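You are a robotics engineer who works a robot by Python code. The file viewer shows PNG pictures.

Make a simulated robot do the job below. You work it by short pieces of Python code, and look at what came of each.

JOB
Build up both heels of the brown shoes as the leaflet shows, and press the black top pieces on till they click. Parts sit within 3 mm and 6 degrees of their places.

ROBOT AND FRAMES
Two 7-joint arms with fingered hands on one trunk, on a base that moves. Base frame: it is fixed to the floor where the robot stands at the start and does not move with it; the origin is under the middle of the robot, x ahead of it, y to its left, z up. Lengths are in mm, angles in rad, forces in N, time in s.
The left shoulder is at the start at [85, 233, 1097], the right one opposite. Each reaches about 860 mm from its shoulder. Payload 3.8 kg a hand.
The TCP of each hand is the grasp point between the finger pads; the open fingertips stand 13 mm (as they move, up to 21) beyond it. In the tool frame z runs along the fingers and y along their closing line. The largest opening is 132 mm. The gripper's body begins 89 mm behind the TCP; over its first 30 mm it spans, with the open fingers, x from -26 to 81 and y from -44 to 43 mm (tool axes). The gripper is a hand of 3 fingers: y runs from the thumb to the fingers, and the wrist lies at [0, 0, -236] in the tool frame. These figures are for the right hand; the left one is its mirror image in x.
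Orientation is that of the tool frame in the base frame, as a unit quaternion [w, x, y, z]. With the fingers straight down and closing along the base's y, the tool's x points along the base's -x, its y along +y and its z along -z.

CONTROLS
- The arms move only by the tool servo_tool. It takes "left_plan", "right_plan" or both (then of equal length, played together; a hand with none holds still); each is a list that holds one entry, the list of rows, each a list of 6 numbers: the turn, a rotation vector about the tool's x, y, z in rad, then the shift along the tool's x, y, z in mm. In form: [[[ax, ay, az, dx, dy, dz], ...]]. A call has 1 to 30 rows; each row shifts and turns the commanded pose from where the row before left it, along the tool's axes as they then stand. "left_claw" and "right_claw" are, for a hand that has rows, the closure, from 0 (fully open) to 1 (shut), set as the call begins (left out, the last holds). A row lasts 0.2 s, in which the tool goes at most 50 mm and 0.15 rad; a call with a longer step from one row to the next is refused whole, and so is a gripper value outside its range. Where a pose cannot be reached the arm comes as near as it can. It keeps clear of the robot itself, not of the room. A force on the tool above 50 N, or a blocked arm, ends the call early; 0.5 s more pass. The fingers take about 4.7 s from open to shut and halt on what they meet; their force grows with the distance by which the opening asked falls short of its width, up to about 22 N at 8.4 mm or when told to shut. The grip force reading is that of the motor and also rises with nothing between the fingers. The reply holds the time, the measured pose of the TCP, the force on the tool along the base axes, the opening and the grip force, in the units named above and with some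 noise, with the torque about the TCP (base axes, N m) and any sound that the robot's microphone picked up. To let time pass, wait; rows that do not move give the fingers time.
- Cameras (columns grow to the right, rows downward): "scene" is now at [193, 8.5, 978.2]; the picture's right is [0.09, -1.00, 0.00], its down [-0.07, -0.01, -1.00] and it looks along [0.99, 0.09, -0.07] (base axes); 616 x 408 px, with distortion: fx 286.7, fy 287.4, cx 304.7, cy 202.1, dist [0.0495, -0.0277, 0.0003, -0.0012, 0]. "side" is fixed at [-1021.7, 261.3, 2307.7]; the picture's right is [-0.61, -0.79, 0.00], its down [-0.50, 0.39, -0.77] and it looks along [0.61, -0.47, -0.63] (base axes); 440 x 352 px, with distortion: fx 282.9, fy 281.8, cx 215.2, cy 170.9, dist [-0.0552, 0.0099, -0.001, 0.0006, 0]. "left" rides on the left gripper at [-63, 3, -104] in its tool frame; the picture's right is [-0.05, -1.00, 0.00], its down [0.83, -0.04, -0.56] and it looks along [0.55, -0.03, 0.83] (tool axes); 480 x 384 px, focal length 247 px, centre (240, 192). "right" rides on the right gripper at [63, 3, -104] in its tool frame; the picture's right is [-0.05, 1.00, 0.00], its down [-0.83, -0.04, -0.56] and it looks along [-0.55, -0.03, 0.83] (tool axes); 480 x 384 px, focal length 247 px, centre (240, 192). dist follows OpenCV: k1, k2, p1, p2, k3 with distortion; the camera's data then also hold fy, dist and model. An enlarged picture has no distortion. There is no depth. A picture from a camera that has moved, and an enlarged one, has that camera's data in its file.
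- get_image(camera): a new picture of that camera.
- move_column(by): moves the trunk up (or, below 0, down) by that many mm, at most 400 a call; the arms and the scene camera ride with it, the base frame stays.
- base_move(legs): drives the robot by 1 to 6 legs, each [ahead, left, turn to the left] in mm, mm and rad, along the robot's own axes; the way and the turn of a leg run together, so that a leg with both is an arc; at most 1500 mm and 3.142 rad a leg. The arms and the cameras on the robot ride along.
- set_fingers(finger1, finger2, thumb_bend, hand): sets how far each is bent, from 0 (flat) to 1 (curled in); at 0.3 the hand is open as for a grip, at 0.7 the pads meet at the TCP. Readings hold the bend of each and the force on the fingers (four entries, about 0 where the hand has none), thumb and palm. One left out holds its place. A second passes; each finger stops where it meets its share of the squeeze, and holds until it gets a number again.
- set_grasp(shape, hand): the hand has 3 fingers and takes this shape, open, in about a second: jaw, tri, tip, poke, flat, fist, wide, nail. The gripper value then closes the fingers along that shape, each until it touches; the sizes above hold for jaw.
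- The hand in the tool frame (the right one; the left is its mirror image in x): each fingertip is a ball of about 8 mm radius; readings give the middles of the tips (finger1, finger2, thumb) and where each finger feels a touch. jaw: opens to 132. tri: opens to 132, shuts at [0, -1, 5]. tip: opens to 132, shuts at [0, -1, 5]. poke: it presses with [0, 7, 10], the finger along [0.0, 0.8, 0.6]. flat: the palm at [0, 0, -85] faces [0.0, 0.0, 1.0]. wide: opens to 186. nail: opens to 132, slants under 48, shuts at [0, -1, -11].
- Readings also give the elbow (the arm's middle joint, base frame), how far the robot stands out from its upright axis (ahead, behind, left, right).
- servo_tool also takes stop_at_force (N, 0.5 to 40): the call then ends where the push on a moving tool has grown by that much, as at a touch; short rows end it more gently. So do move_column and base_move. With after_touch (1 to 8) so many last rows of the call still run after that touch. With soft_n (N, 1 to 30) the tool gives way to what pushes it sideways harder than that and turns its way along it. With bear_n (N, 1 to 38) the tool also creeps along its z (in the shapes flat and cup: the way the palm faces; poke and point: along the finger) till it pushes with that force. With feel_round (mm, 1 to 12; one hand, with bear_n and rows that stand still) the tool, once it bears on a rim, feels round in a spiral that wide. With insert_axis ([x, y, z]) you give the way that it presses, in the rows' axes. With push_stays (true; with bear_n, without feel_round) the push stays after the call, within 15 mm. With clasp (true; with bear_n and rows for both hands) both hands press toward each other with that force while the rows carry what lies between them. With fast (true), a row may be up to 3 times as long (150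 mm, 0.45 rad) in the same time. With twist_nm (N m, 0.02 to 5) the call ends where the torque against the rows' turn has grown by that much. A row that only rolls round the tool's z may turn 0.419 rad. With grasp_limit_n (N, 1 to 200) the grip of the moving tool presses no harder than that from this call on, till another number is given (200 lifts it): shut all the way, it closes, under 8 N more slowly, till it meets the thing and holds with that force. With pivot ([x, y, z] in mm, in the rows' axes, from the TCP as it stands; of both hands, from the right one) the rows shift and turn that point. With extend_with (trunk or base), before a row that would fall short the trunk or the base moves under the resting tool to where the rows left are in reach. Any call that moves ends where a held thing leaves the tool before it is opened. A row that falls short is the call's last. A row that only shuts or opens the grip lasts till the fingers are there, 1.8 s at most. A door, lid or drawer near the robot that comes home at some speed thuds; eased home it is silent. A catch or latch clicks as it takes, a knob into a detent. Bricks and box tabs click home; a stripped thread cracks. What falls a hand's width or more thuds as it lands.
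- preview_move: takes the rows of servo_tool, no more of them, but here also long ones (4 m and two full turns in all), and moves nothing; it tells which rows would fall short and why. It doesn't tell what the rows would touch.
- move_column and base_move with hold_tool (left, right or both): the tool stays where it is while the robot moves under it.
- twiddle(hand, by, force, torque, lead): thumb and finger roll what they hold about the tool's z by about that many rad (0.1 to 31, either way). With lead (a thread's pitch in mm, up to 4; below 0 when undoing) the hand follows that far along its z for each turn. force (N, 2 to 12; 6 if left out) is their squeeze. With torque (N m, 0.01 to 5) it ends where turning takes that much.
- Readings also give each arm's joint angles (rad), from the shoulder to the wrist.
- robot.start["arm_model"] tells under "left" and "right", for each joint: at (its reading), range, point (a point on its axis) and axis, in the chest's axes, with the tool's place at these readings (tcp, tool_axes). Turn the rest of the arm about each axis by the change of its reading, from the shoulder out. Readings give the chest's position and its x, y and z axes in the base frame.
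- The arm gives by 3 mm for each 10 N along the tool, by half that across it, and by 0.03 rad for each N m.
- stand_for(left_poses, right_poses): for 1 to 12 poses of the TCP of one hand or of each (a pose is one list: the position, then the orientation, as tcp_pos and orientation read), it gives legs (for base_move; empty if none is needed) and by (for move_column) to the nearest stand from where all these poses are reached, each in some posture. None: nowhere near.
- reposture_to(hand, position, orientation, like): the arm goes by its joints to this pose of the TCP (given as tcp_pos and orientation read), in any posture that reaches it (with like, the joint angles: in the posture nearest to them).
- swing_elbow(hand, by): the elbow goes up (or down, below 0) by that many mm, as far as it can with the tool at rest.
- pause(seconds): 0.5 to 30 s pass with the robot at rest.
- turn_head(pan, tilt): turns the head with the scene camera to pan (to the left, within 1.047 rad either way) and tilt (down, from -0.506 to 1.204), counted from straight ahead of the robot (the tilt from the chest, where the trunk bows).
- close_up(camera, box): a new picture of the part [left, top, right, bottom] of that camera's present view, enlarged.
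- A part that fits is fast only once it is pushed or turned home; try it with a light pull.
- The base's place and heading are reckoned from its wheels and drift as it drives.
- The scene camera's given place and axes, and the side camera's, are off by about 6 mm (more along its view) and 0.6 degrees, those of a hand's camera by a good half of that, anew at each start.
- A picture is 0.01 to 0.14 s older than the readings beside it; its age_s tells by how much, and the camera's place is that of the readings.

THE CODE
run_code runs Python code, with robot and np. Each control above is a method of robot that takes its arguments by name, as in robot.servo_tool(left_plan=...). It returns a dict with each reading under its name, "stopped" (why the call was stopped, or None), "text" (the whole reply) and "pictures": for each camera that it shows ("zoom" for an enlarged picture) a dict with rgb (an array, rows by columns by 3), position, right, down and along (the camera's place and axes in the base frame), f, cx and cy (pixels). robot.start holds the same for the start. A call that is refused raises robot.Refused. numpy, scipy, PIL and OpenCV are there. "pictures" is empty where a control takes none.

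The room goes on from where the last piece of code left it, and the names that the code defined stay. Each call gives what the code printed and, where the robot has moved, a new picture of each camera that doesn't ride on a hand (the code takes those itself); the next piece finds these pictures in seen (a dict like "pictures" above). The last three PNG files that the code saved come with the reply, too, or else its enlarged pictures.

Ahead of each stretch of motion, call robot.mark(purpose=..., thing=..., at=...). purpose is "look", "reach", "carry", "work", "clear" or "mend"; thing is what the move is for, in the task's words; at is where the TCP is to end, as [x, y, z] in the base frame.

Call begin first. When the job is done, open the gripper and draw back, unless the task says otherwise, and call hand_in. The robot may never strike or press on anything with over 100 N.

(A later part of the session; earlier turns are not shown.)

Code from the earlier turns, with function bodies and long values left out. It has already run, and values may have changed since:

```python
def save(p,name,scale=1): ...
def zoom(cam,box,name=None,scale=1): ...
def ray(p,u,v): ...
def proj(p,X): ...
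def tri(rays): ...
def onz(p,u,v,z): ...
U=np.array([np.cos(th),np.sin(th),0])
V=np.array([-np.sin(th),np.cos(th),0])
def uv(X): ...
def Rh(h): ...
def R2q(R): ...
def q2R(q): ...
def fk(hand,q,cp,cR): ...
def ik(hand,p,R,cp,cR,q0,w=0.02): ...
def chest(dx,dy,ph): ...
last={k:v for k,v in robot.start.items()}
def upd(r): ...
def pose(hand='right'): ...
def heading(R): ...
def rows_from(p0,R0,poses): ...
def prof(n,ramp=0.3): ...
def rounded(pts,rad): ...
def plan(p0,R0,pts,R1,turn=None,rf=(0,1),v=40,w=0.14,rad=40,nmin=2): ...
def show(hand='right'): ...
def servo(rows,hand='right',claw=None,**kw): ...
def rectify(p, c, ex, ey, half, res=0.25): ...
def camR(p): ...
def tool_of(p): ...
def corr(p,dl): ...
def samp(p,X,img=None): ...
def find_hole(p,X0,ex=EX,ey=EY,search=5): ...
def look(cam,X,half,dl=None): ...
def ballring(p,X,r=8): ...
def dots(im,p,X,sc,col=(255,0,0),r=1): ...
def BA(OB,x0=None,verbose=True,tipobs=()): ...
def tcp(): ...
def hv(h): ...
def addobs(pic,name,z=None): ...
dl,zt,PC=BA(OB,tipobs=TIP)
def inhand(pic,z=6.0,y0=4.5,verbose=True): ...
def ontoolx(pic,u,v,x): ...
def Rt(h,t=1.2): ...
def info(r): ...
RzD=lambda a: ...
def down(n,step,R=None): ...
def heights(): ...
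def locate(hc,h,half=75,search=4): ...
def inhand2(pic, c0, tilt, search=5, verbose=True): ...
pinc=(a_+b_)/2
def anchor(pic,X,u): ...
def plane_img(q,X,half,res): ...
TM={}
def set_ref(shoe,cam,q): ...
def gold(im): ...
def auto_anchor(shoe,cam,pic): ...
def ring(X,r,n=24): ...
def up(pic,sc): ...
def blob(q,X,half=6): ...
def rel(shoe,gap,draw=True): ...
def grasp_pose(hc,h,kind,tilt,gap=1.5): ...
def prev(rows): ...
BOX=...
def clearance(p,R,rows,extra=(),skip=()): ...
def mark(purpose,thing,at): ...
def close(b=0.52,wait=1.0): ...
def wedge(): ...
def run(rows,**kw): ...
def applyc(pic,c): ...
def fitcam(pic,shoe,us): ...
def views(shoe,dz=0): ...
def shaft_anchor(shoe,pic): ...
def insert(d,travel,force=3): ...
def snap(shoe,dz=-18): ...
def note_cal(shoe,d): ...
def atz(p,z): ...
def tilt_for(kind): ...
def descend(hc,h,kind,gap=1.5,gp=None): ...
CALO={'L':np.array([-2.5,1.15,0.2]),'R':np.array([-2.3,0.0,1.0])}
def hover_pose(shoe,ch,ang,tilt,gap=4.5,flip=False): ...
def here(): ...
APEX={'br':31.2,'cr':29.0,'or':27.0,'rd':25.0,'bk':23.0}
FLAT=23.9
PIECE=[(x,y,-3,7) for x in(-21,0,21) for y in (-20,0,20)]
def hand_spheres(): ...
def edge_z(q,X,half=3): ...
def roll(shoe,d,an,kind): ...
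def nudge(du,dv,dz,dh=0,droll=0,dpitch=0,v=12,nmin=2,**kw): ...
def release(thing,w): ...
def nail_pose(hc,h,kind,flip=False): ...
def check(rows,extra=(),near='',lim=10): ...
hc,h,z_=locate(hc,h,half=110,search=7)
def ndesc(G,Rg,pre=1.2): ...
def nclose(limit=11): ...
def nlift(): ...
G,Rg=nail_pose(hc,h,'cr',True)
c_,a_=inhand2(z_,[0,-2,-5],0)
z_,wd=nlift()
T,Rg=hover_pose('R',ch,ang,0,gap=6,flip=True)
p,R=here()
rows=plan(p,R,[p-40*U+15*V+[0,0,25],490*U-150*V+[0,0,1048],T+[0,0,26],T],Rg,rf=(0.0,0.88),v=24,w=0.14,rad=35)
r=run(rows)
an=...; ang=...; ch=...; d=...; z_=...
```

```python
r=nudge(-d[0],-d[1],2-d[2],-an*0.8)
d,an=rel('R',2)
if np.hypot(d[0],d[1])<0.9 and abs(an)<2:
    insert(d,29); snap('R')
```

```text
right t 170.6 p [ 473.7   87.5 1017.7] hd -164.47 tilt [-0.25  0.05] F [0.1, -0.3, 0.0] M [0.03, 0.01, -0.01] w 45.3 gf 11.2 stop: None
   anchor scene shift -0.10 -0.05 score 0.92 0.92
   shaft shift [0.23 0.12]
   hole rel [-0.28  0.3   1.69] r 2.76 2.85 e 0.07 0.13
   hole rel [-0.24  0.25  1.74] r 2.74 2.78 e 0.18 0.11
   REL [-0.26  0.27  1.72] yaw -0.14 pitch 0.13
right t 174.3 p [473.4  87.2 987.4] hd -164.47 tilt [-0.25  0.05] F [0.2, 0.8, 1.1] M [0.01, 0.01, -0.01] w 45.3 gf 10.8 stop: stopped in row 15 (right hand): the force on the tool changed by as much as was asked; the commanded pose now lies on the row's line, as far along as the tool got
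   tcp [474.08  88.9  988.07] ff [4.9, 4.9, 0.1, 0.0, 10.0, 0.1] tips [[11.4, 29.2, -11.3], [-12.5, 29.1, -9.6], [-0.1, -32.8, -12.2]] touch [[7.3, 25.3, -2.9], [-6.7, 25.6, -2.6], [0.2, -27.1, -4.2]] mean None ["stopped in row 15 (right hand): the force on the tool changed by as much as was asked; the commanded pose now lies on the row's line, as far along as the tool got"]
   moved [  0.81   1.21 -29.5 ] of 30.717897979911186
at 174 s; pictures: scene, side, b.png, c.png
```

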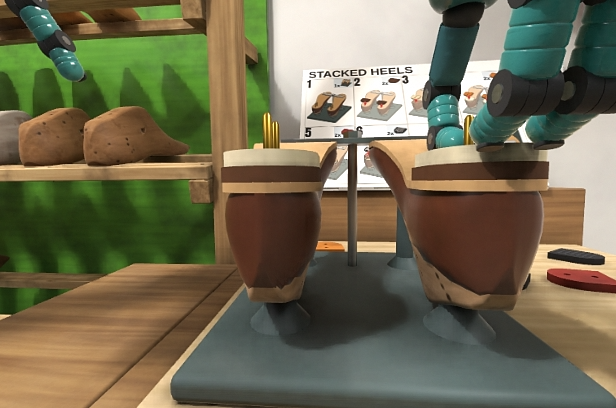

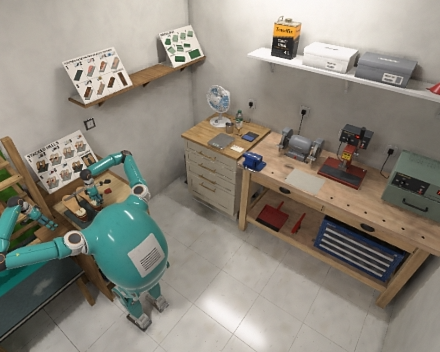

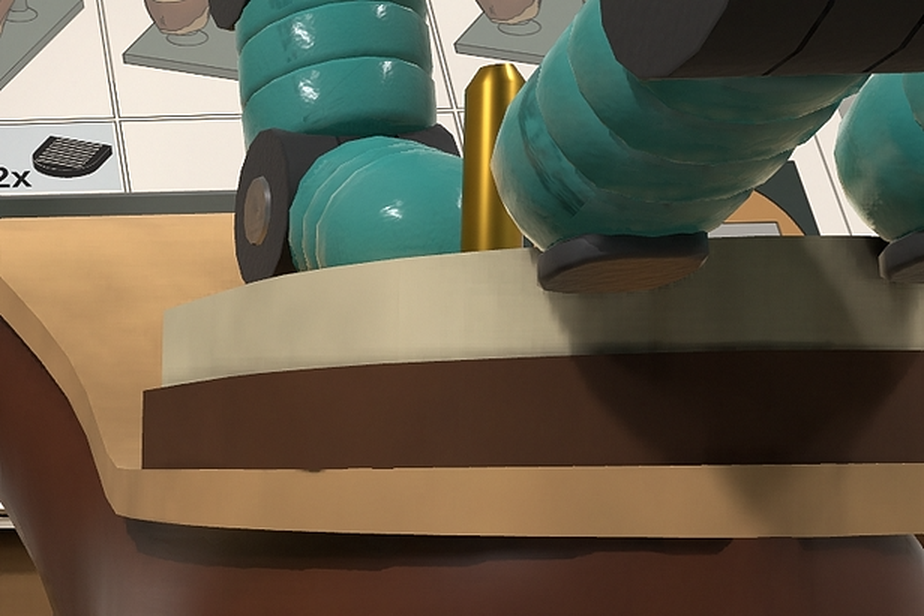

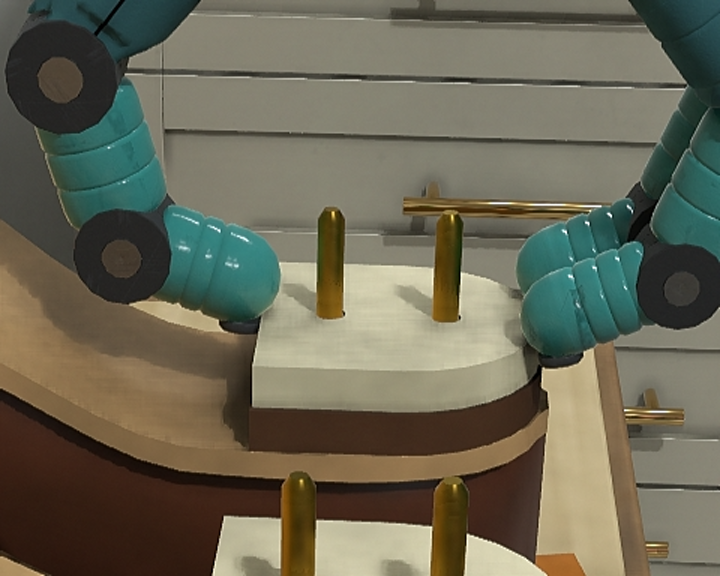

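```python
release('cream heel piece',54.5)
x,y,h=PC['or1']; hc=np.array([x,y,zt[0]]); G,Rg=nail_pose(hc,h,'or')
p,R=here()
rows=plan(p,R,[atz(p,1042),atz(G-10*V,1042),G+[0,0,20]],Rg,rf=(0.1,0.95),v=35,w=0.147,rad=40)
check(rows,near='R')
mark('reach','orange heel piece',G)
r=servo(rows); info(r); print(heights(),last['right_joint angles'])
hc,h,z_=locate(hc,h,half=110,search=7); save(z_,'a.png',1.5); snap('R')
```

```text
right t 176.4 p [ 472.4   86.3 1007.1] hd -164.47 tilt [-0.25  0.05] F [0.3, 0.8, 0.5] M [-0.02, 0.02, 0.02] w 54.6 gf 0.1 stop: None
   tcp [ 473.77   88.18 1005.82] ff [0.1, 0.0, 0.0, 0.0, 0.1, 0.0] tips [[12.6, 35.0, -6.1], [-12.4, 34.3, -6.2], [-0.2, -36.6, -8.5]] touch None mean None []
10 every row is in reach
right fingertips at the last pose, as now bent (base frame): [[447.0, -33.0, 900.0], [436.0, -11.0, 900.0], [505.0, 10.0, 902.0]] {'Rheel': (22, 0, (0, -36, -7)), 'Rstack': (-4, 0, (0, -36, -7)), 'Rfore': (17, 0, (0, -54, -18)), 'stand': (28, 9, (0, -36, -7))}
right t 178.8 p [472.6  -7.6 894. ] hd -153.03 tilt [-0.16 -0.04] F [-0.6, 0.2, -0.7] M [0.01, 0.0, -0.01] w 54.6 gf 0.1 stop: None
   tcp [473.19  -6.13 894.57] ff [0.1, 0.0, 0.1, 0.1, 0.0, 0.1] tips [[12.6, 35.0, -6.1], [-12.4, 34.3, -6.2], [-0.2, -36.6, -8.5]] touch None mean None []
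[29.9, 30.0, 32.1] [1.808, 1.283, -1.103, 2.461, 1.737, -1.573, -1.737]
   piece [472.12  -8.19 881.41] sp 22.01 hd -153.06 r 2.67 2.67 e 0.03 0.03
at 179 s; pictures: scene, side, a.png, b.png, c.png
```

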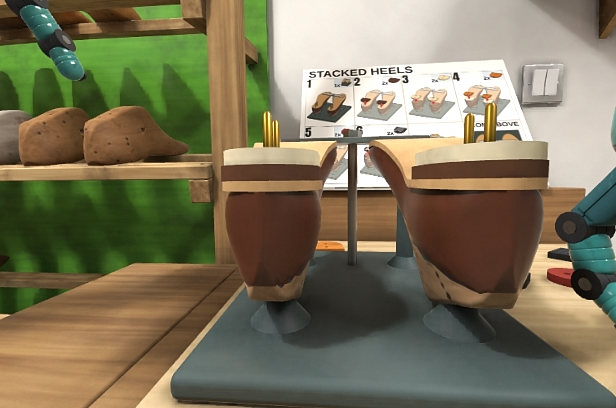

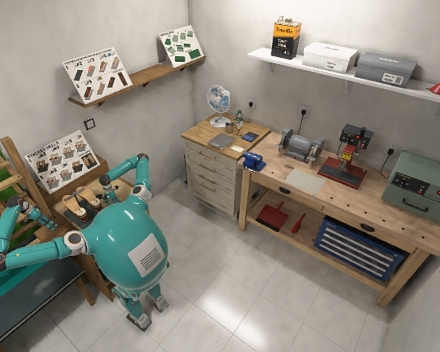

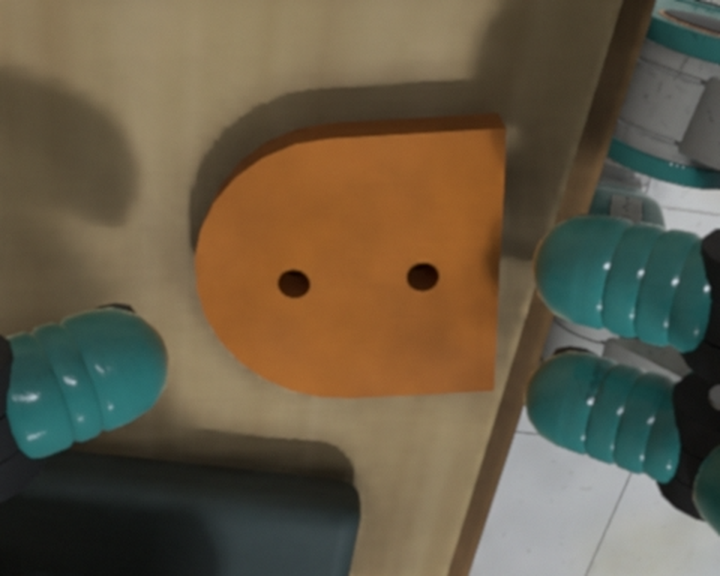

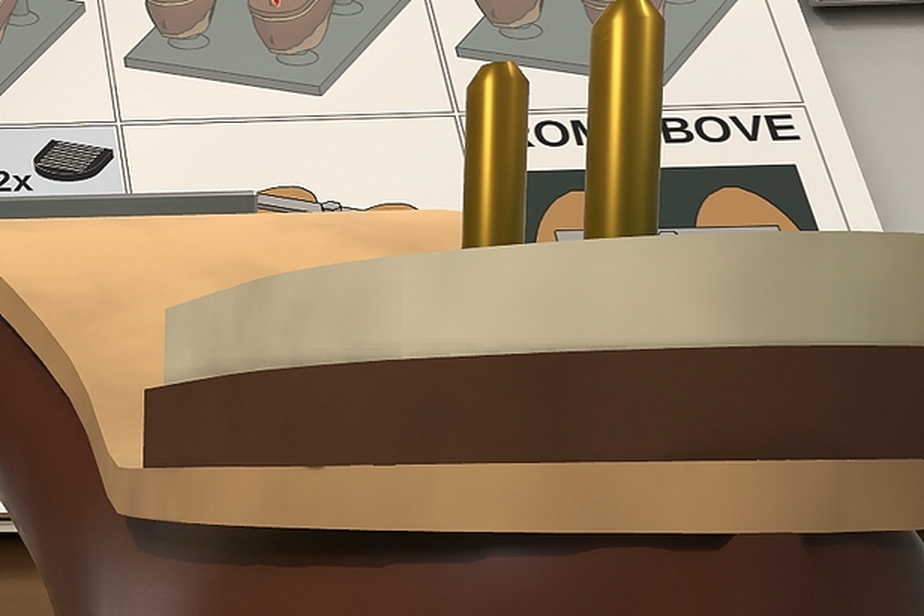

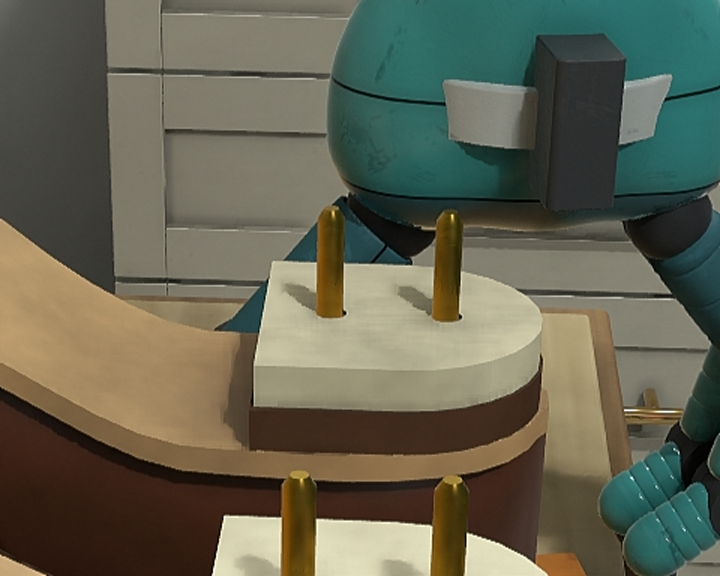

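```python
q=corr(z_,dl); print('apex',(onz(q,196/1.5,275/1.5,zt[0])-hc)@hv(h),'flat',(onz(q,499/1.5,270/1.5,zt[0])-hc)@hv(h),'w',np.linalg.norm(onz(q,505/1.5,127/1.5,zt[0])-onz(q,493/1.5,390/1.5,zt[0])))
def nail_pose(hc,h,kind,flip=False,z=874):
    ap=APEX[kind]-(2.2 if flip else 0); c=hc+(FLAT-ap)/2*hv(h); hh=h+(180 if flip else 0); c=c+1.1*hv(hh); c[2]=z; return c,Rh(hh)
def nclose(limit=11,follow=0.9):
    r=servo(down(2,follow) if follow else [[0]*6]*2,claw=1,grasp_limit_n=limit); info(r); print('   heights',heights())
    if min(np.array(last['right_finger forces'])[[0,1,4]])<1.5: r=servo([[0]*6]*2); info(r)
    return zoom('right',[130,100,350,260],'c.png',1.5)
G,Rg=nail_pose(hc,h,'or')
z_=ndesc(G,Rg,1.4); c_,a_=inhand2(z_,[0,0,-5],0)
assert min(heights())<12 and abs(c_[0])<2.5
z_=nclose()
mark('carry','orange heel piece',pinc-[0,0,20])
z_,wd=nlift(); ch,ang=inhand2(z_,[0,0,-8],wd[0])
```

```text
apex -27.39393270935564 flat 23.90233804855066 w 49.53049197126251
right t 182.2 p [471.   -6.9 874.2] hd -153.19 tilt [ 0.11 -0.47] F [-0.4, 0.3, 5.1] M [-0.01, -0.01, 0.01] w 54.1 gf 0.1 stop: None
   tcp [473.62  -7.3  874.  ] ff [2.6, 0.0, 0.1, 0.1, 2.1, 0.0] tips [[12.0, 35.0, -8.0], [-12.2, 34.7, -6.7], [-0.2, -37.4, -7.8]] touch [[10.8, 33.1, 1.3], None, [-2.7, -34.7, 1.9]] mean None ['a touch in row 11; it went on from row 14']
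   heights [11.2, 9.7, 10.9]
   in hand [-0.14  1.28 -5.  ] sp 22.37 ang 0.05 scaled [ 0.95  1.33 -6.72] rad 2.75 e 0.02
right t 183.4 p [472.8  -7.2 870.7] hd -153.18 tilt [ 0.14 -0.22] F [0.7, 0.1, 1.1] M [-0.01, 0.0, -0.03] w 47.6 gf 11.1 stop: None
   tcp [473.81  -7.57 872.03] ff [4.4, 4.3, 0.1, 0.0, 9.2, 0.0] tips [[12.3, 30.5, -10.4], [-12.4, 29.6, -10.6], [0.0, -32.9, -9.3]] touch [[12.2, 24.5, -8.8], [-10.2, 24.6, -7.5], [1.3, -25.9, -7.6]] mean None []
   heights [11.5, 11.6, 10.5]
right t 184.7 p [472.8  -7.3 883.2] hd -153.09 tilt [ 0.23 -0.28] F [-0.1, 0.3, -0.1] M [0.01, 0.03, -0.03] w 47.6 gf 11.0 stop: None
   tcp [473.36  -7.56 883.14] ff [4.2, 4.1, 0.1, 0.0, 9.1, 0.1] tips [[12.3, 30.5, -10.4], [-11.5, 31.0, -10.9], [0.0, -32.9, -9.3]] touch [[12.2, 25.8, -8.1], [-10.7, 24.9, -8.2], [0.8, -25.3, -9.3]] mean None []
   line 1.3 wedge thumb -1 fingers 26
   heights [22.7, 23.0, 21.6]
   in hand [ 0.11  1.16 -7.97] sp 22.33 ang -1.42 scaled [ 1.08  1.21 -9.47] rad 2.74 e 0.02
at 185 s; pictures: scene, side, b.png, c.png, a.png
```

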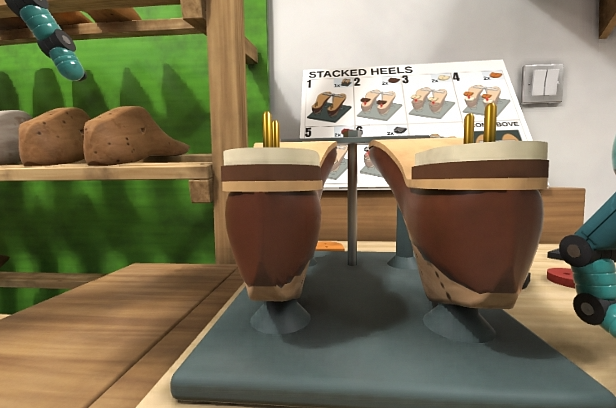

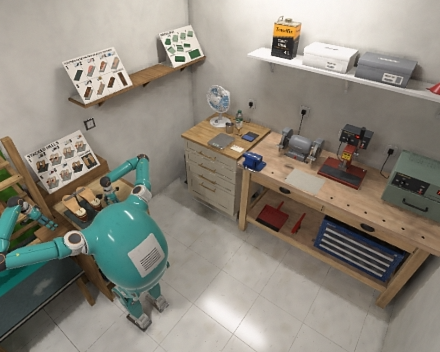

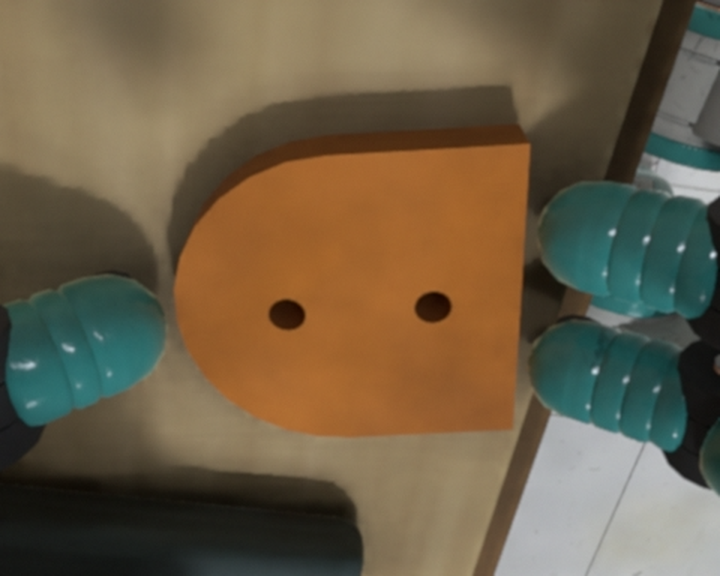

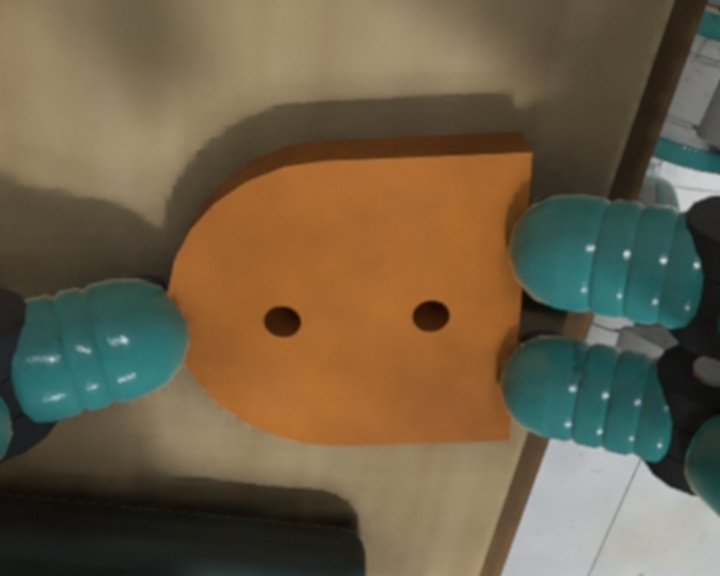

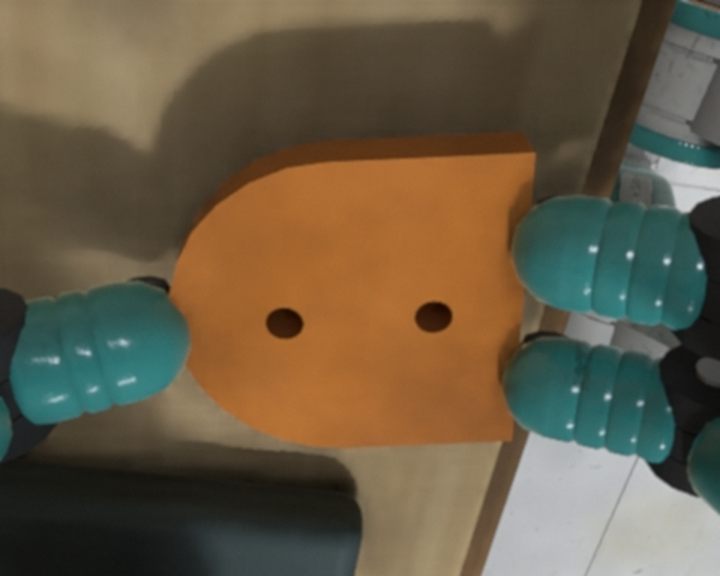

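```python
def prof(n,ramp=None):
    ramp=min(0.3,3.5/n); t=(np.arange(n)+0.5)/n; v=np.minimum(1,np.minimum(t,1-t)/ramp+0.1); s=np.cumsum(v); return s/s[-1]
ch,ang=inhand2(z_,[1,1.2,-9.4],1.0)
CALO['R']=np.array([-1.8,1.0,0.8])
T,Rg=hover_pose('R',ch,ang,1.0,gap=6)
p,R=here()
rows=plan(p,R,[p+25*U-30*V+[0,0,35],482*U-160*V+[0,0,1045],T+[0,0,24],T],Rg,turn=(heading(Rg)-heading(R))-360,rf=(0.0,0.93),v=24,w=0.145,rad=35)
check(rows,PIECE,near='R')
r=run(rows); info(r); wedge(); print(last['right_joint angles'])
if r['stopped'] is None:
    z_=zoom('right',[130,100,350,260]); ch,ang=inhand2(z_,ch,1.0)
    d,an=rel('R',6); note_cal('R',d); ro=roll('R',d,an,'or')
```

```text
in hand [ 1.03  1.21 -9.4 ] sp 22.01 ang -1.23 scaled [ 1.07  1.21 -9.45] rad 2.70 e 0.02
28 every row is in reach
right fingertips at the last pose, as now bent (base frame): [[500.0, 110.0, 1030.0], [507.0, 87.0, 1030.0], [442.0, 81.0, 1028.0]] {'Rheel': (30, 27, (0, -36, -7)), 'Rstack': (-5, 27, (-21, -20, -3)), 'Rfore': (23, 27, (-12, 52, -20)), 'stand': (14, 0, (-21, -20, -3))}
right t 190.6 p [ 474.    89.5 1018.7] hd 15.85 tilt [1.17 0.41] F [-0.3, 0.6, 0.4] M [0.02, -0.01, 0.02] w 42.3 gf 11.4 stop: None
   tcp [ 474.19   91.49 1019.15] ff [5.8, 5.3, 0.0, 0.0, 10.2, 0.1] tips [[11.8, 30.1, -9.4], [-12.3, 29.7, -9.6], [-0.1, -31.8, -12.0]] touch [[15.7, 26.7, -2.3], [-8.3, 26.7, -2.2], [1.3, -24.5, -5.7]] mean None []
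   line 3.9 wedge thumb 37 fingers 70
[2.405, 1.058, -1.353, 2.124, 2.068, -1.545, 1.59]
   in hand [ 2.67  2.61 -9.43] sp 21.44 ang 3.25 scaled [ 1.01  2.55 -6.81] rad 2.67 e 0.21
   anchor scene shift -0.10 -0.15 score 0.92 0.79
   shaft shift [0.33 0.28]
   hole rel [0.88 1.26 5.29] r 3.28 2.62 e 0.47 0.39
   hole rel [0.79 0.81 2.91] r 3.18 2.59 e 0.66 0.42
   REL [0.83 1.03 4.1 ] yaw -1.17 pitch -6.21
   reading minus true [-2.42  0.29 -0.39]
   anchor scene shift -0.10 -0.20 score 0.92 0.79
   roll (left side up) -0.23 deg, edge dz -2.91, inliers 19
at 191 s; pictures: scene, side, b.png, c.png
```

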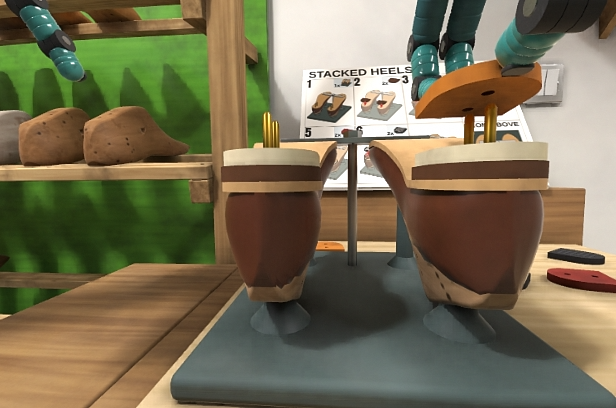

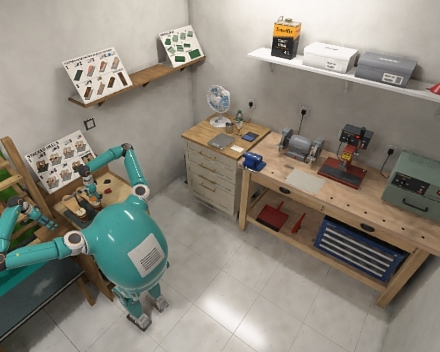

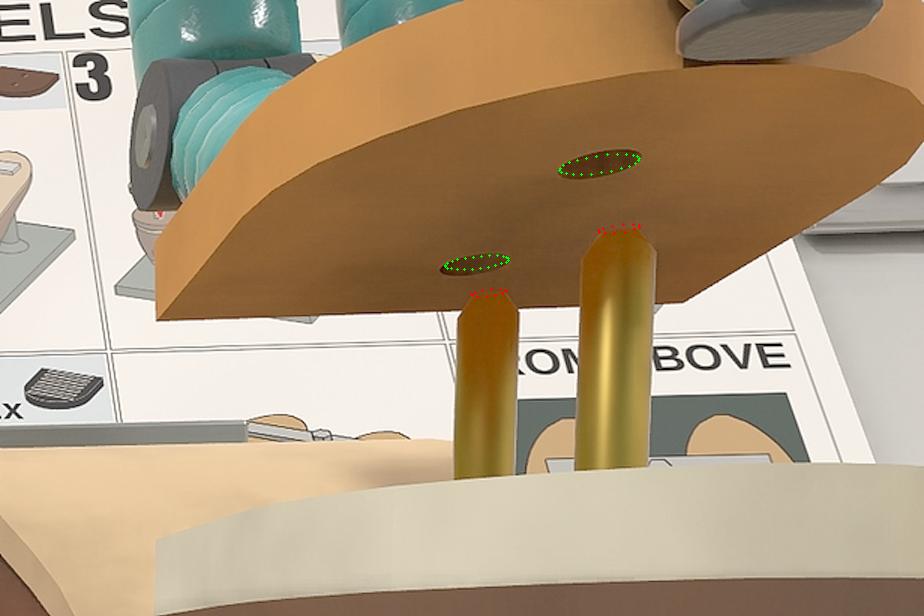

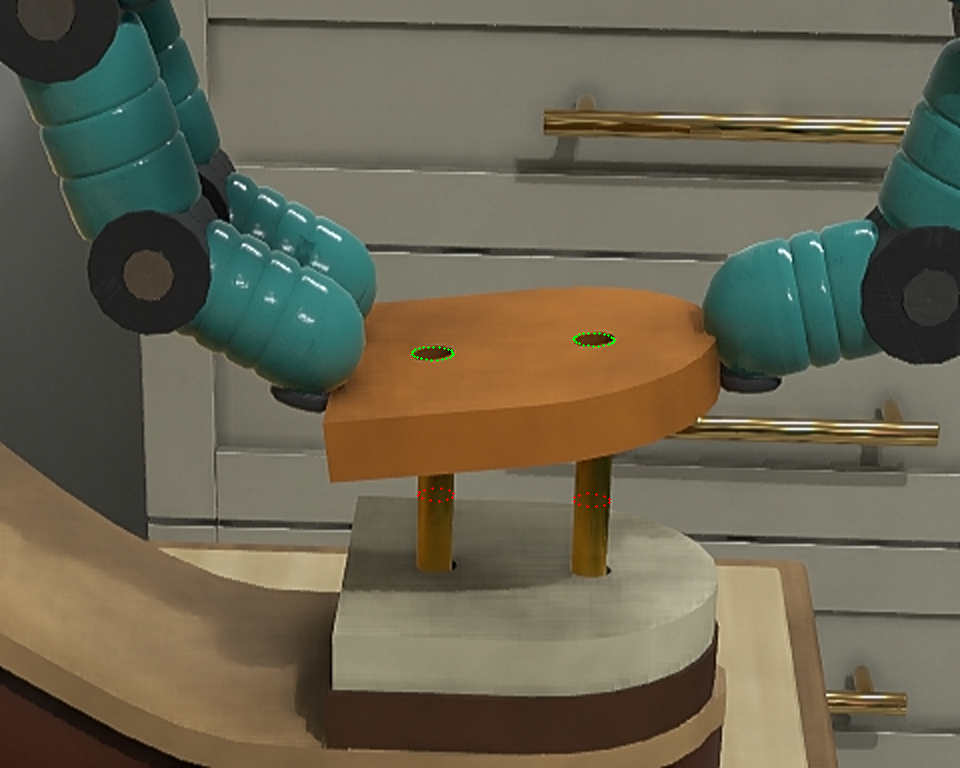

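```python
r=nudge(0.1,-1.4,-0.5,0.6,0,6.7,nmin=3); info(r)
z_=zoom('right',[130,100,350,260]); ch,ang=inhand2(z_,ch,7.7)
d,an=rel('R',3.5); ro=roll('R',d,an,'or')
```

```text
right t 191.6 p [ 474.2   89.2 1017.8] hd 16.37 tilt [7.27 2.27] F [0.5, 0.2, 0.0] M [0.04, 0.0, 0.02] w 45.0 gf 11.2 stop: None
   tcp [ 475.49   89.23 1018.61] ff [5.3, 5.1, 0.1, 0.0, 9.6, 0.0] tips [[10.7, 29.0, -10.7], [-11.8, 29.2, -10.4], [0.1, -31.9, -11.4]] touch [[14.6, 24.9, -2.6], [-8.7, 25.4, -1.8], [0.4, -25.5, -7.3]] mean None []
   in hand [ 1.5   1.31 -6.98] sp 22.01 ang -2.15 scaled [ 1.52  1.32 -7.01] rad 2.67 e 0.19
   anchor scene shift -0.20 0.00 score 0.89 0.82
   shaft shift [0.33 0.18]
   hole rel [-0.97  0.31  1.59] r 2.78 2.73 e 0.13 0.14
   hole rel [-0.93  0.22  2.2 ] r 2.64 2.81 e 0.15 0.16
   REL [-0.95  0.26  1.9 ] yaw -0.23 pitch 1.58
   anchor scene shift -0.25 0.00 score 0.89 0.81
   roll (left side up) -0.26 deg, edge dz 0.59, inliers 11
at 192 s; pictures: scene, side, b.png, c.png
```

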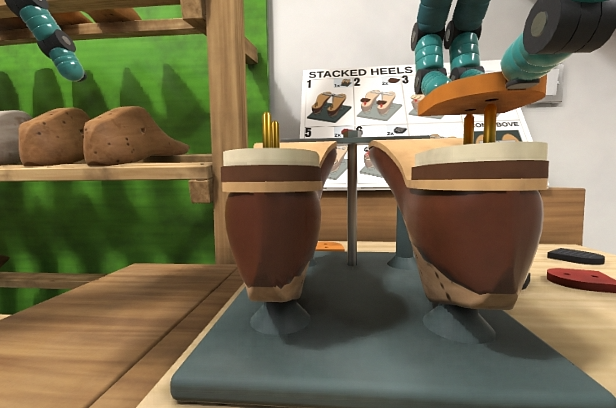

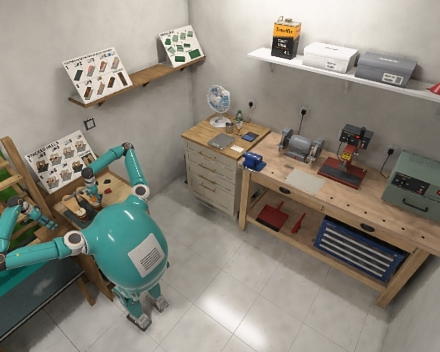

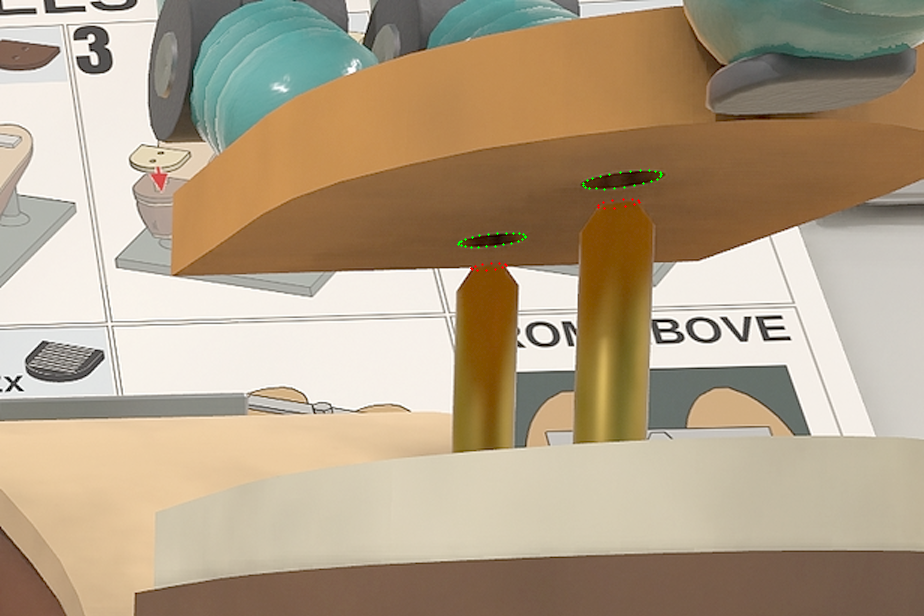

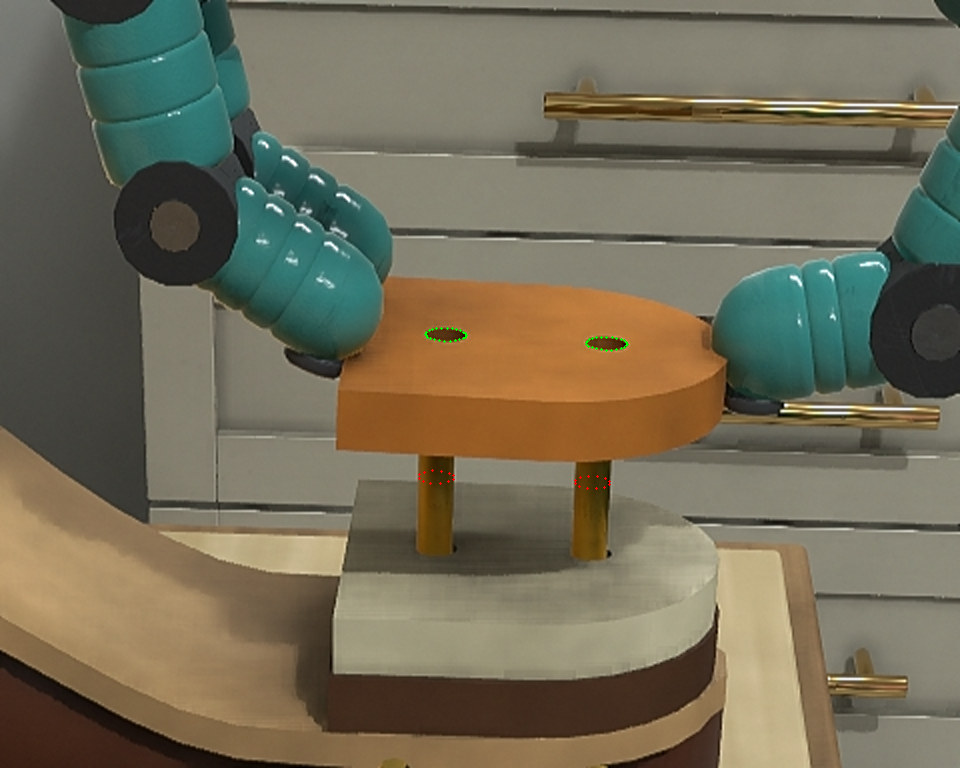

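```python
import inspect
d,an=rel('R',2.0)
print(d,an)
```

```text
   anchor scene shift -0.25 0.00 score 0.89 0.81
   shaft shift [0.28 0.18]
   hole rel [-0.99  0.25  1.6 ] r 2.66 2.82 e 0.13 0.15
   hole rel [-0.94  0.07  2.21] r 2.60 2.77 e 0.16 0.13
   REL [-0.96  0.16  1.9 ] yaw -0.48 pitch 1.61
[-0.96  0.16  1.9 ] -0.47918726799275785
at 192 s; pictures: b.png, c.png
```

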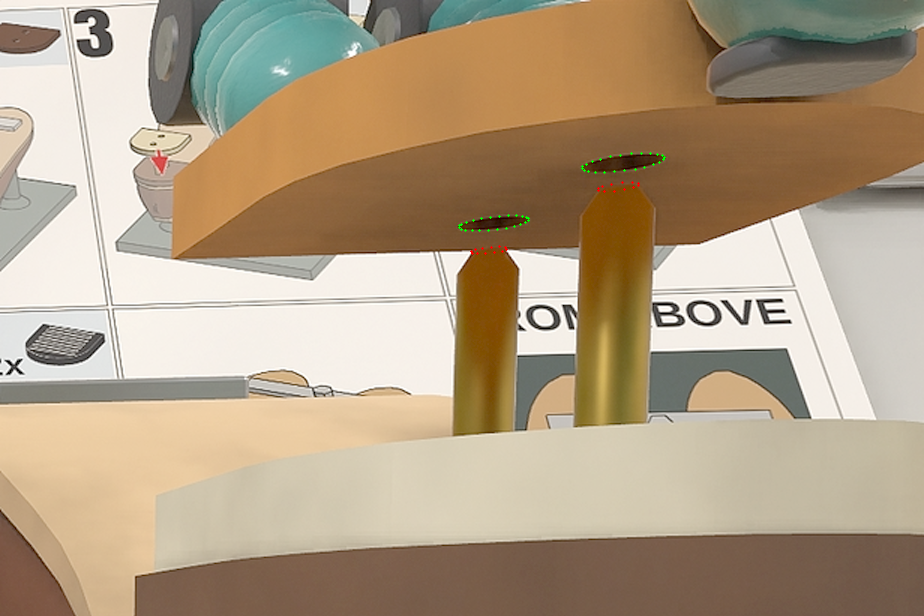

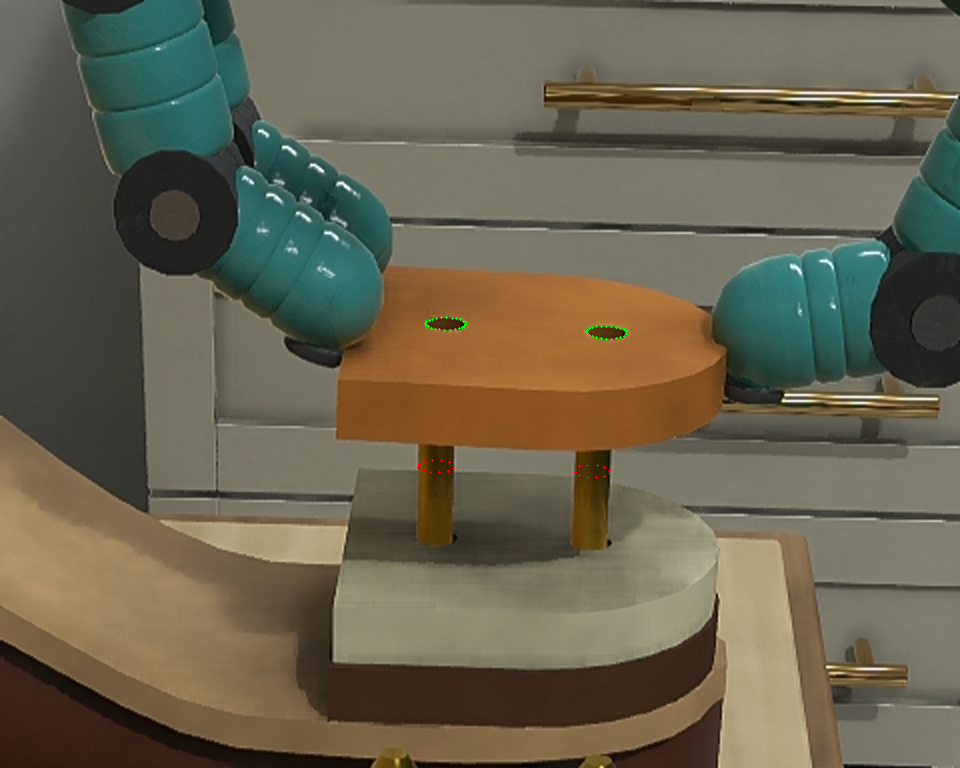

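```python
p,R=tcp(); mark('carry','orange heel piece',[p[0],p[1],p[2]-23])
insert(d,21); snap('R')
```

```text
right t 194.5 p [474.9  89.5 994.8] hd 16.37 tilt [7.2  2.18] F [-0.6, 0.9, 2.4] M [-0.01, 0.06, -0.03] w 45.0 gf 10.7 stop: None
   tcp [476.06  89.06 995.19] ff [6.0, 5.9, 0.1, 0.0, 11.2, 0.0] tips [[10.7, 29.0, -10.7], [-11.8, 29.2, -10.4], [0.1, -31.9, -11.4]] touch [[14.7, 26.5, -2.5], [-7.5, 24.5, -2.4], [1.1, -25.8, -7.2]] mean None []
   moved [  0.51  -0.32 -23.42] of 22.904557491086337
at 195 s; pictures: scene, side, b.png, c.png
```

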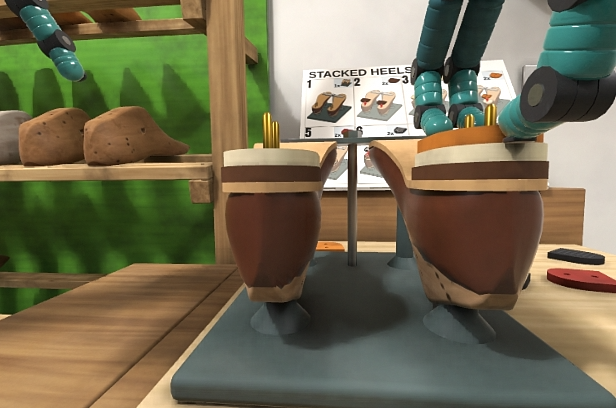

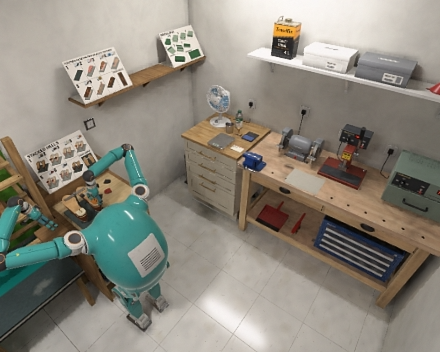

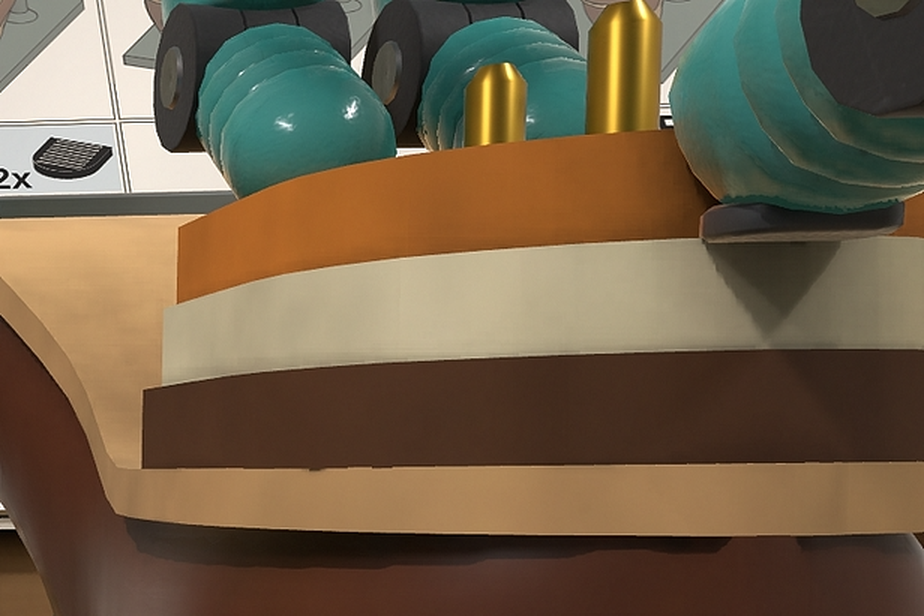

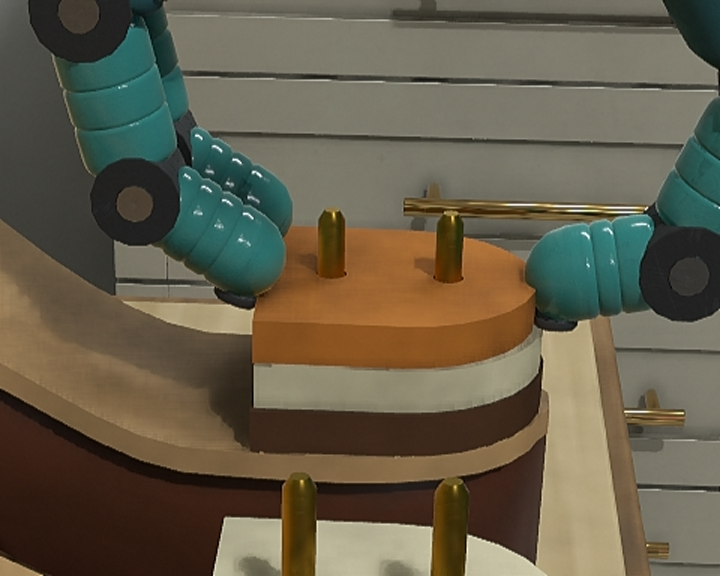

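```python
X=np.array([700,236,881.])
pr=robot.get_image(camera='right')['pictures']['right']; save(pr,'a.png',2)
pl=robot.get_image(camera='left')['pictures']['left']; save(pl,'b.png',2)
ps=look('scene',X,40); save(ps,'c.png',1.5)
```

```text
at 195 s; pictures: a.png, b.png, c.png
```

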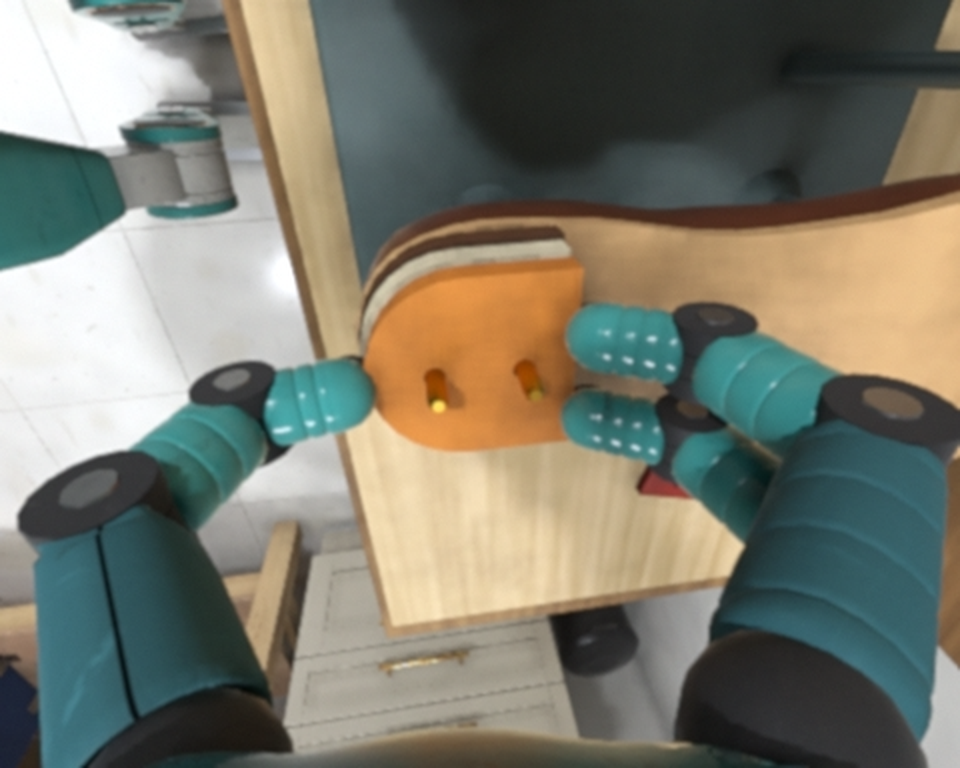

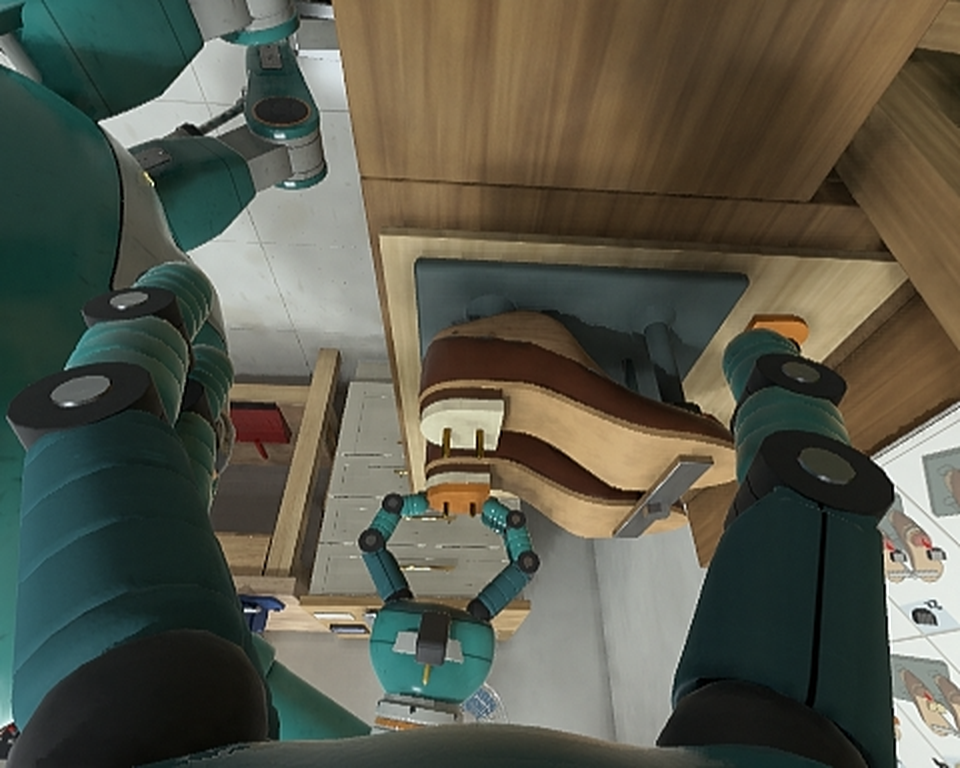

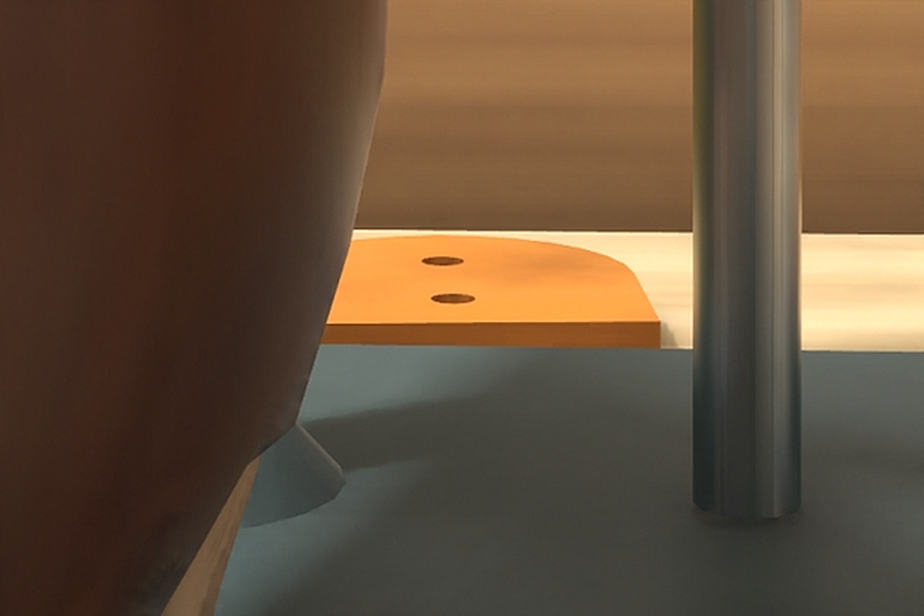

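```python
print(BOX); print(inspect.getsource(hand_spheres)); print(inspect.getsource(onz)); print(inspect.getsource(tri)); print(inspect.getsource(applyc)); print(PIECE)
ps2=ps
pl2=zoom('left',[350,135,430,199],'b.png',2)
for px in [(443,261),(453,298),(660,322)]:
    u=np.array(px)/1.5
    X=onz(applyc(ps2,TM['R','scene','c']),u,880); X0=onz(ps2,u,880); print(X,uv(X),X0,uv(X0))
print(last['right_joints'] if 'right_joints' in last else last.keys())
```

```text
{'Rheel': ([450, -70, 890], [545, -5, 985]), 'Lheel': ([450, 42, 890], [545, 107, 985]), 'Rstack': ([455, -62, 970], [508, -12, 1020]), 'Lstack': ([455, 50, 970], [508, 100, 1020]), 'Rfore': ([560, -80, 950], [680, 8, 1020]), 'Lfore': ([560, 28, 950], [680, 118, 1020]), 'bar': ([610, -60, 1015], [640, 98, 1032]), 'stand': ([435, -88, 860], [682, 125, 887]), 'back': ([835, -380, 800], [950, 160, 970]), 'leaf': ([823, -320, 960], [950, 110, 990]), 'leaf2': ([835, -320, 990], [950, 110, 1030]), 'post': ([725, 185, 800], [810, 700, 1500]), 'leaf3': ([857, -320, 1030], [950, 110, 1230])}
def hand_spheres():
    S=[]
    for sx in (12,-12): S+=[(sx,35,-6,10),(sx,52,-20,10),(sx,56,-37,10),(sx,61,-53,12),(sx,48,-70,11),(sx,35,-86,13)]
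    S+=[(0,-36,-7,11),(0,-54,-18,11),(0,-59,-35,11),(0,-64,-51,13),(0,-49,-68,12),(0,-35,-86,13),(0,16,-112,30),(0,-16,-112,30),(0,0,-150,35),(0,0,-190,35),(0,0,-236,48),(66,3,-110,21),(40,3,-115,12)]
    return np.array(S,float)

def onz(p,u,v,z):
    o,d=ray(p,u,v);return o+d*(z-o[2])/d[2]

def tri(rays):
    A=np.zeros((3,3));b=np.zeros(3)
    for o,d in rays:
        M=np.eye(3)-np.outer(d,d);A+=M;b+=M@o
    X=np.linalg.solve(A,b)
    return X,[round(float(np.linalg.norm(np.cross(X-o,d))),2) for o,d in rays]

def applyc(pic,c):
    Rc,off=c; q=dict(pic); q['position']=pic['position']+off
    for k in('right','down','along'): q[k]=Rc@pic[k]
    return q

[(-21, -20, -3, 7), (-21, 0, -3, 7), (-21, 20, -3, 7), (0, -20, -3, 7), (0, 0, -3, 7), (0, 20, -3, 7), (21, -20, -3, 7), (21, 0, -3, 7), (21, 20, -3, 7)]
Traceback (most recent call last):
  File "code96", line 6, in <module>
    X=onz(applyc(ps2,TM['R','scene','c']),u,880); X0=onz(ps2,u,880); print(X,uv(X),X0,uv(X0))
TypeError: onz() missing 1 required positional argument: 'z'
at 195 s; pictures: b.png
```

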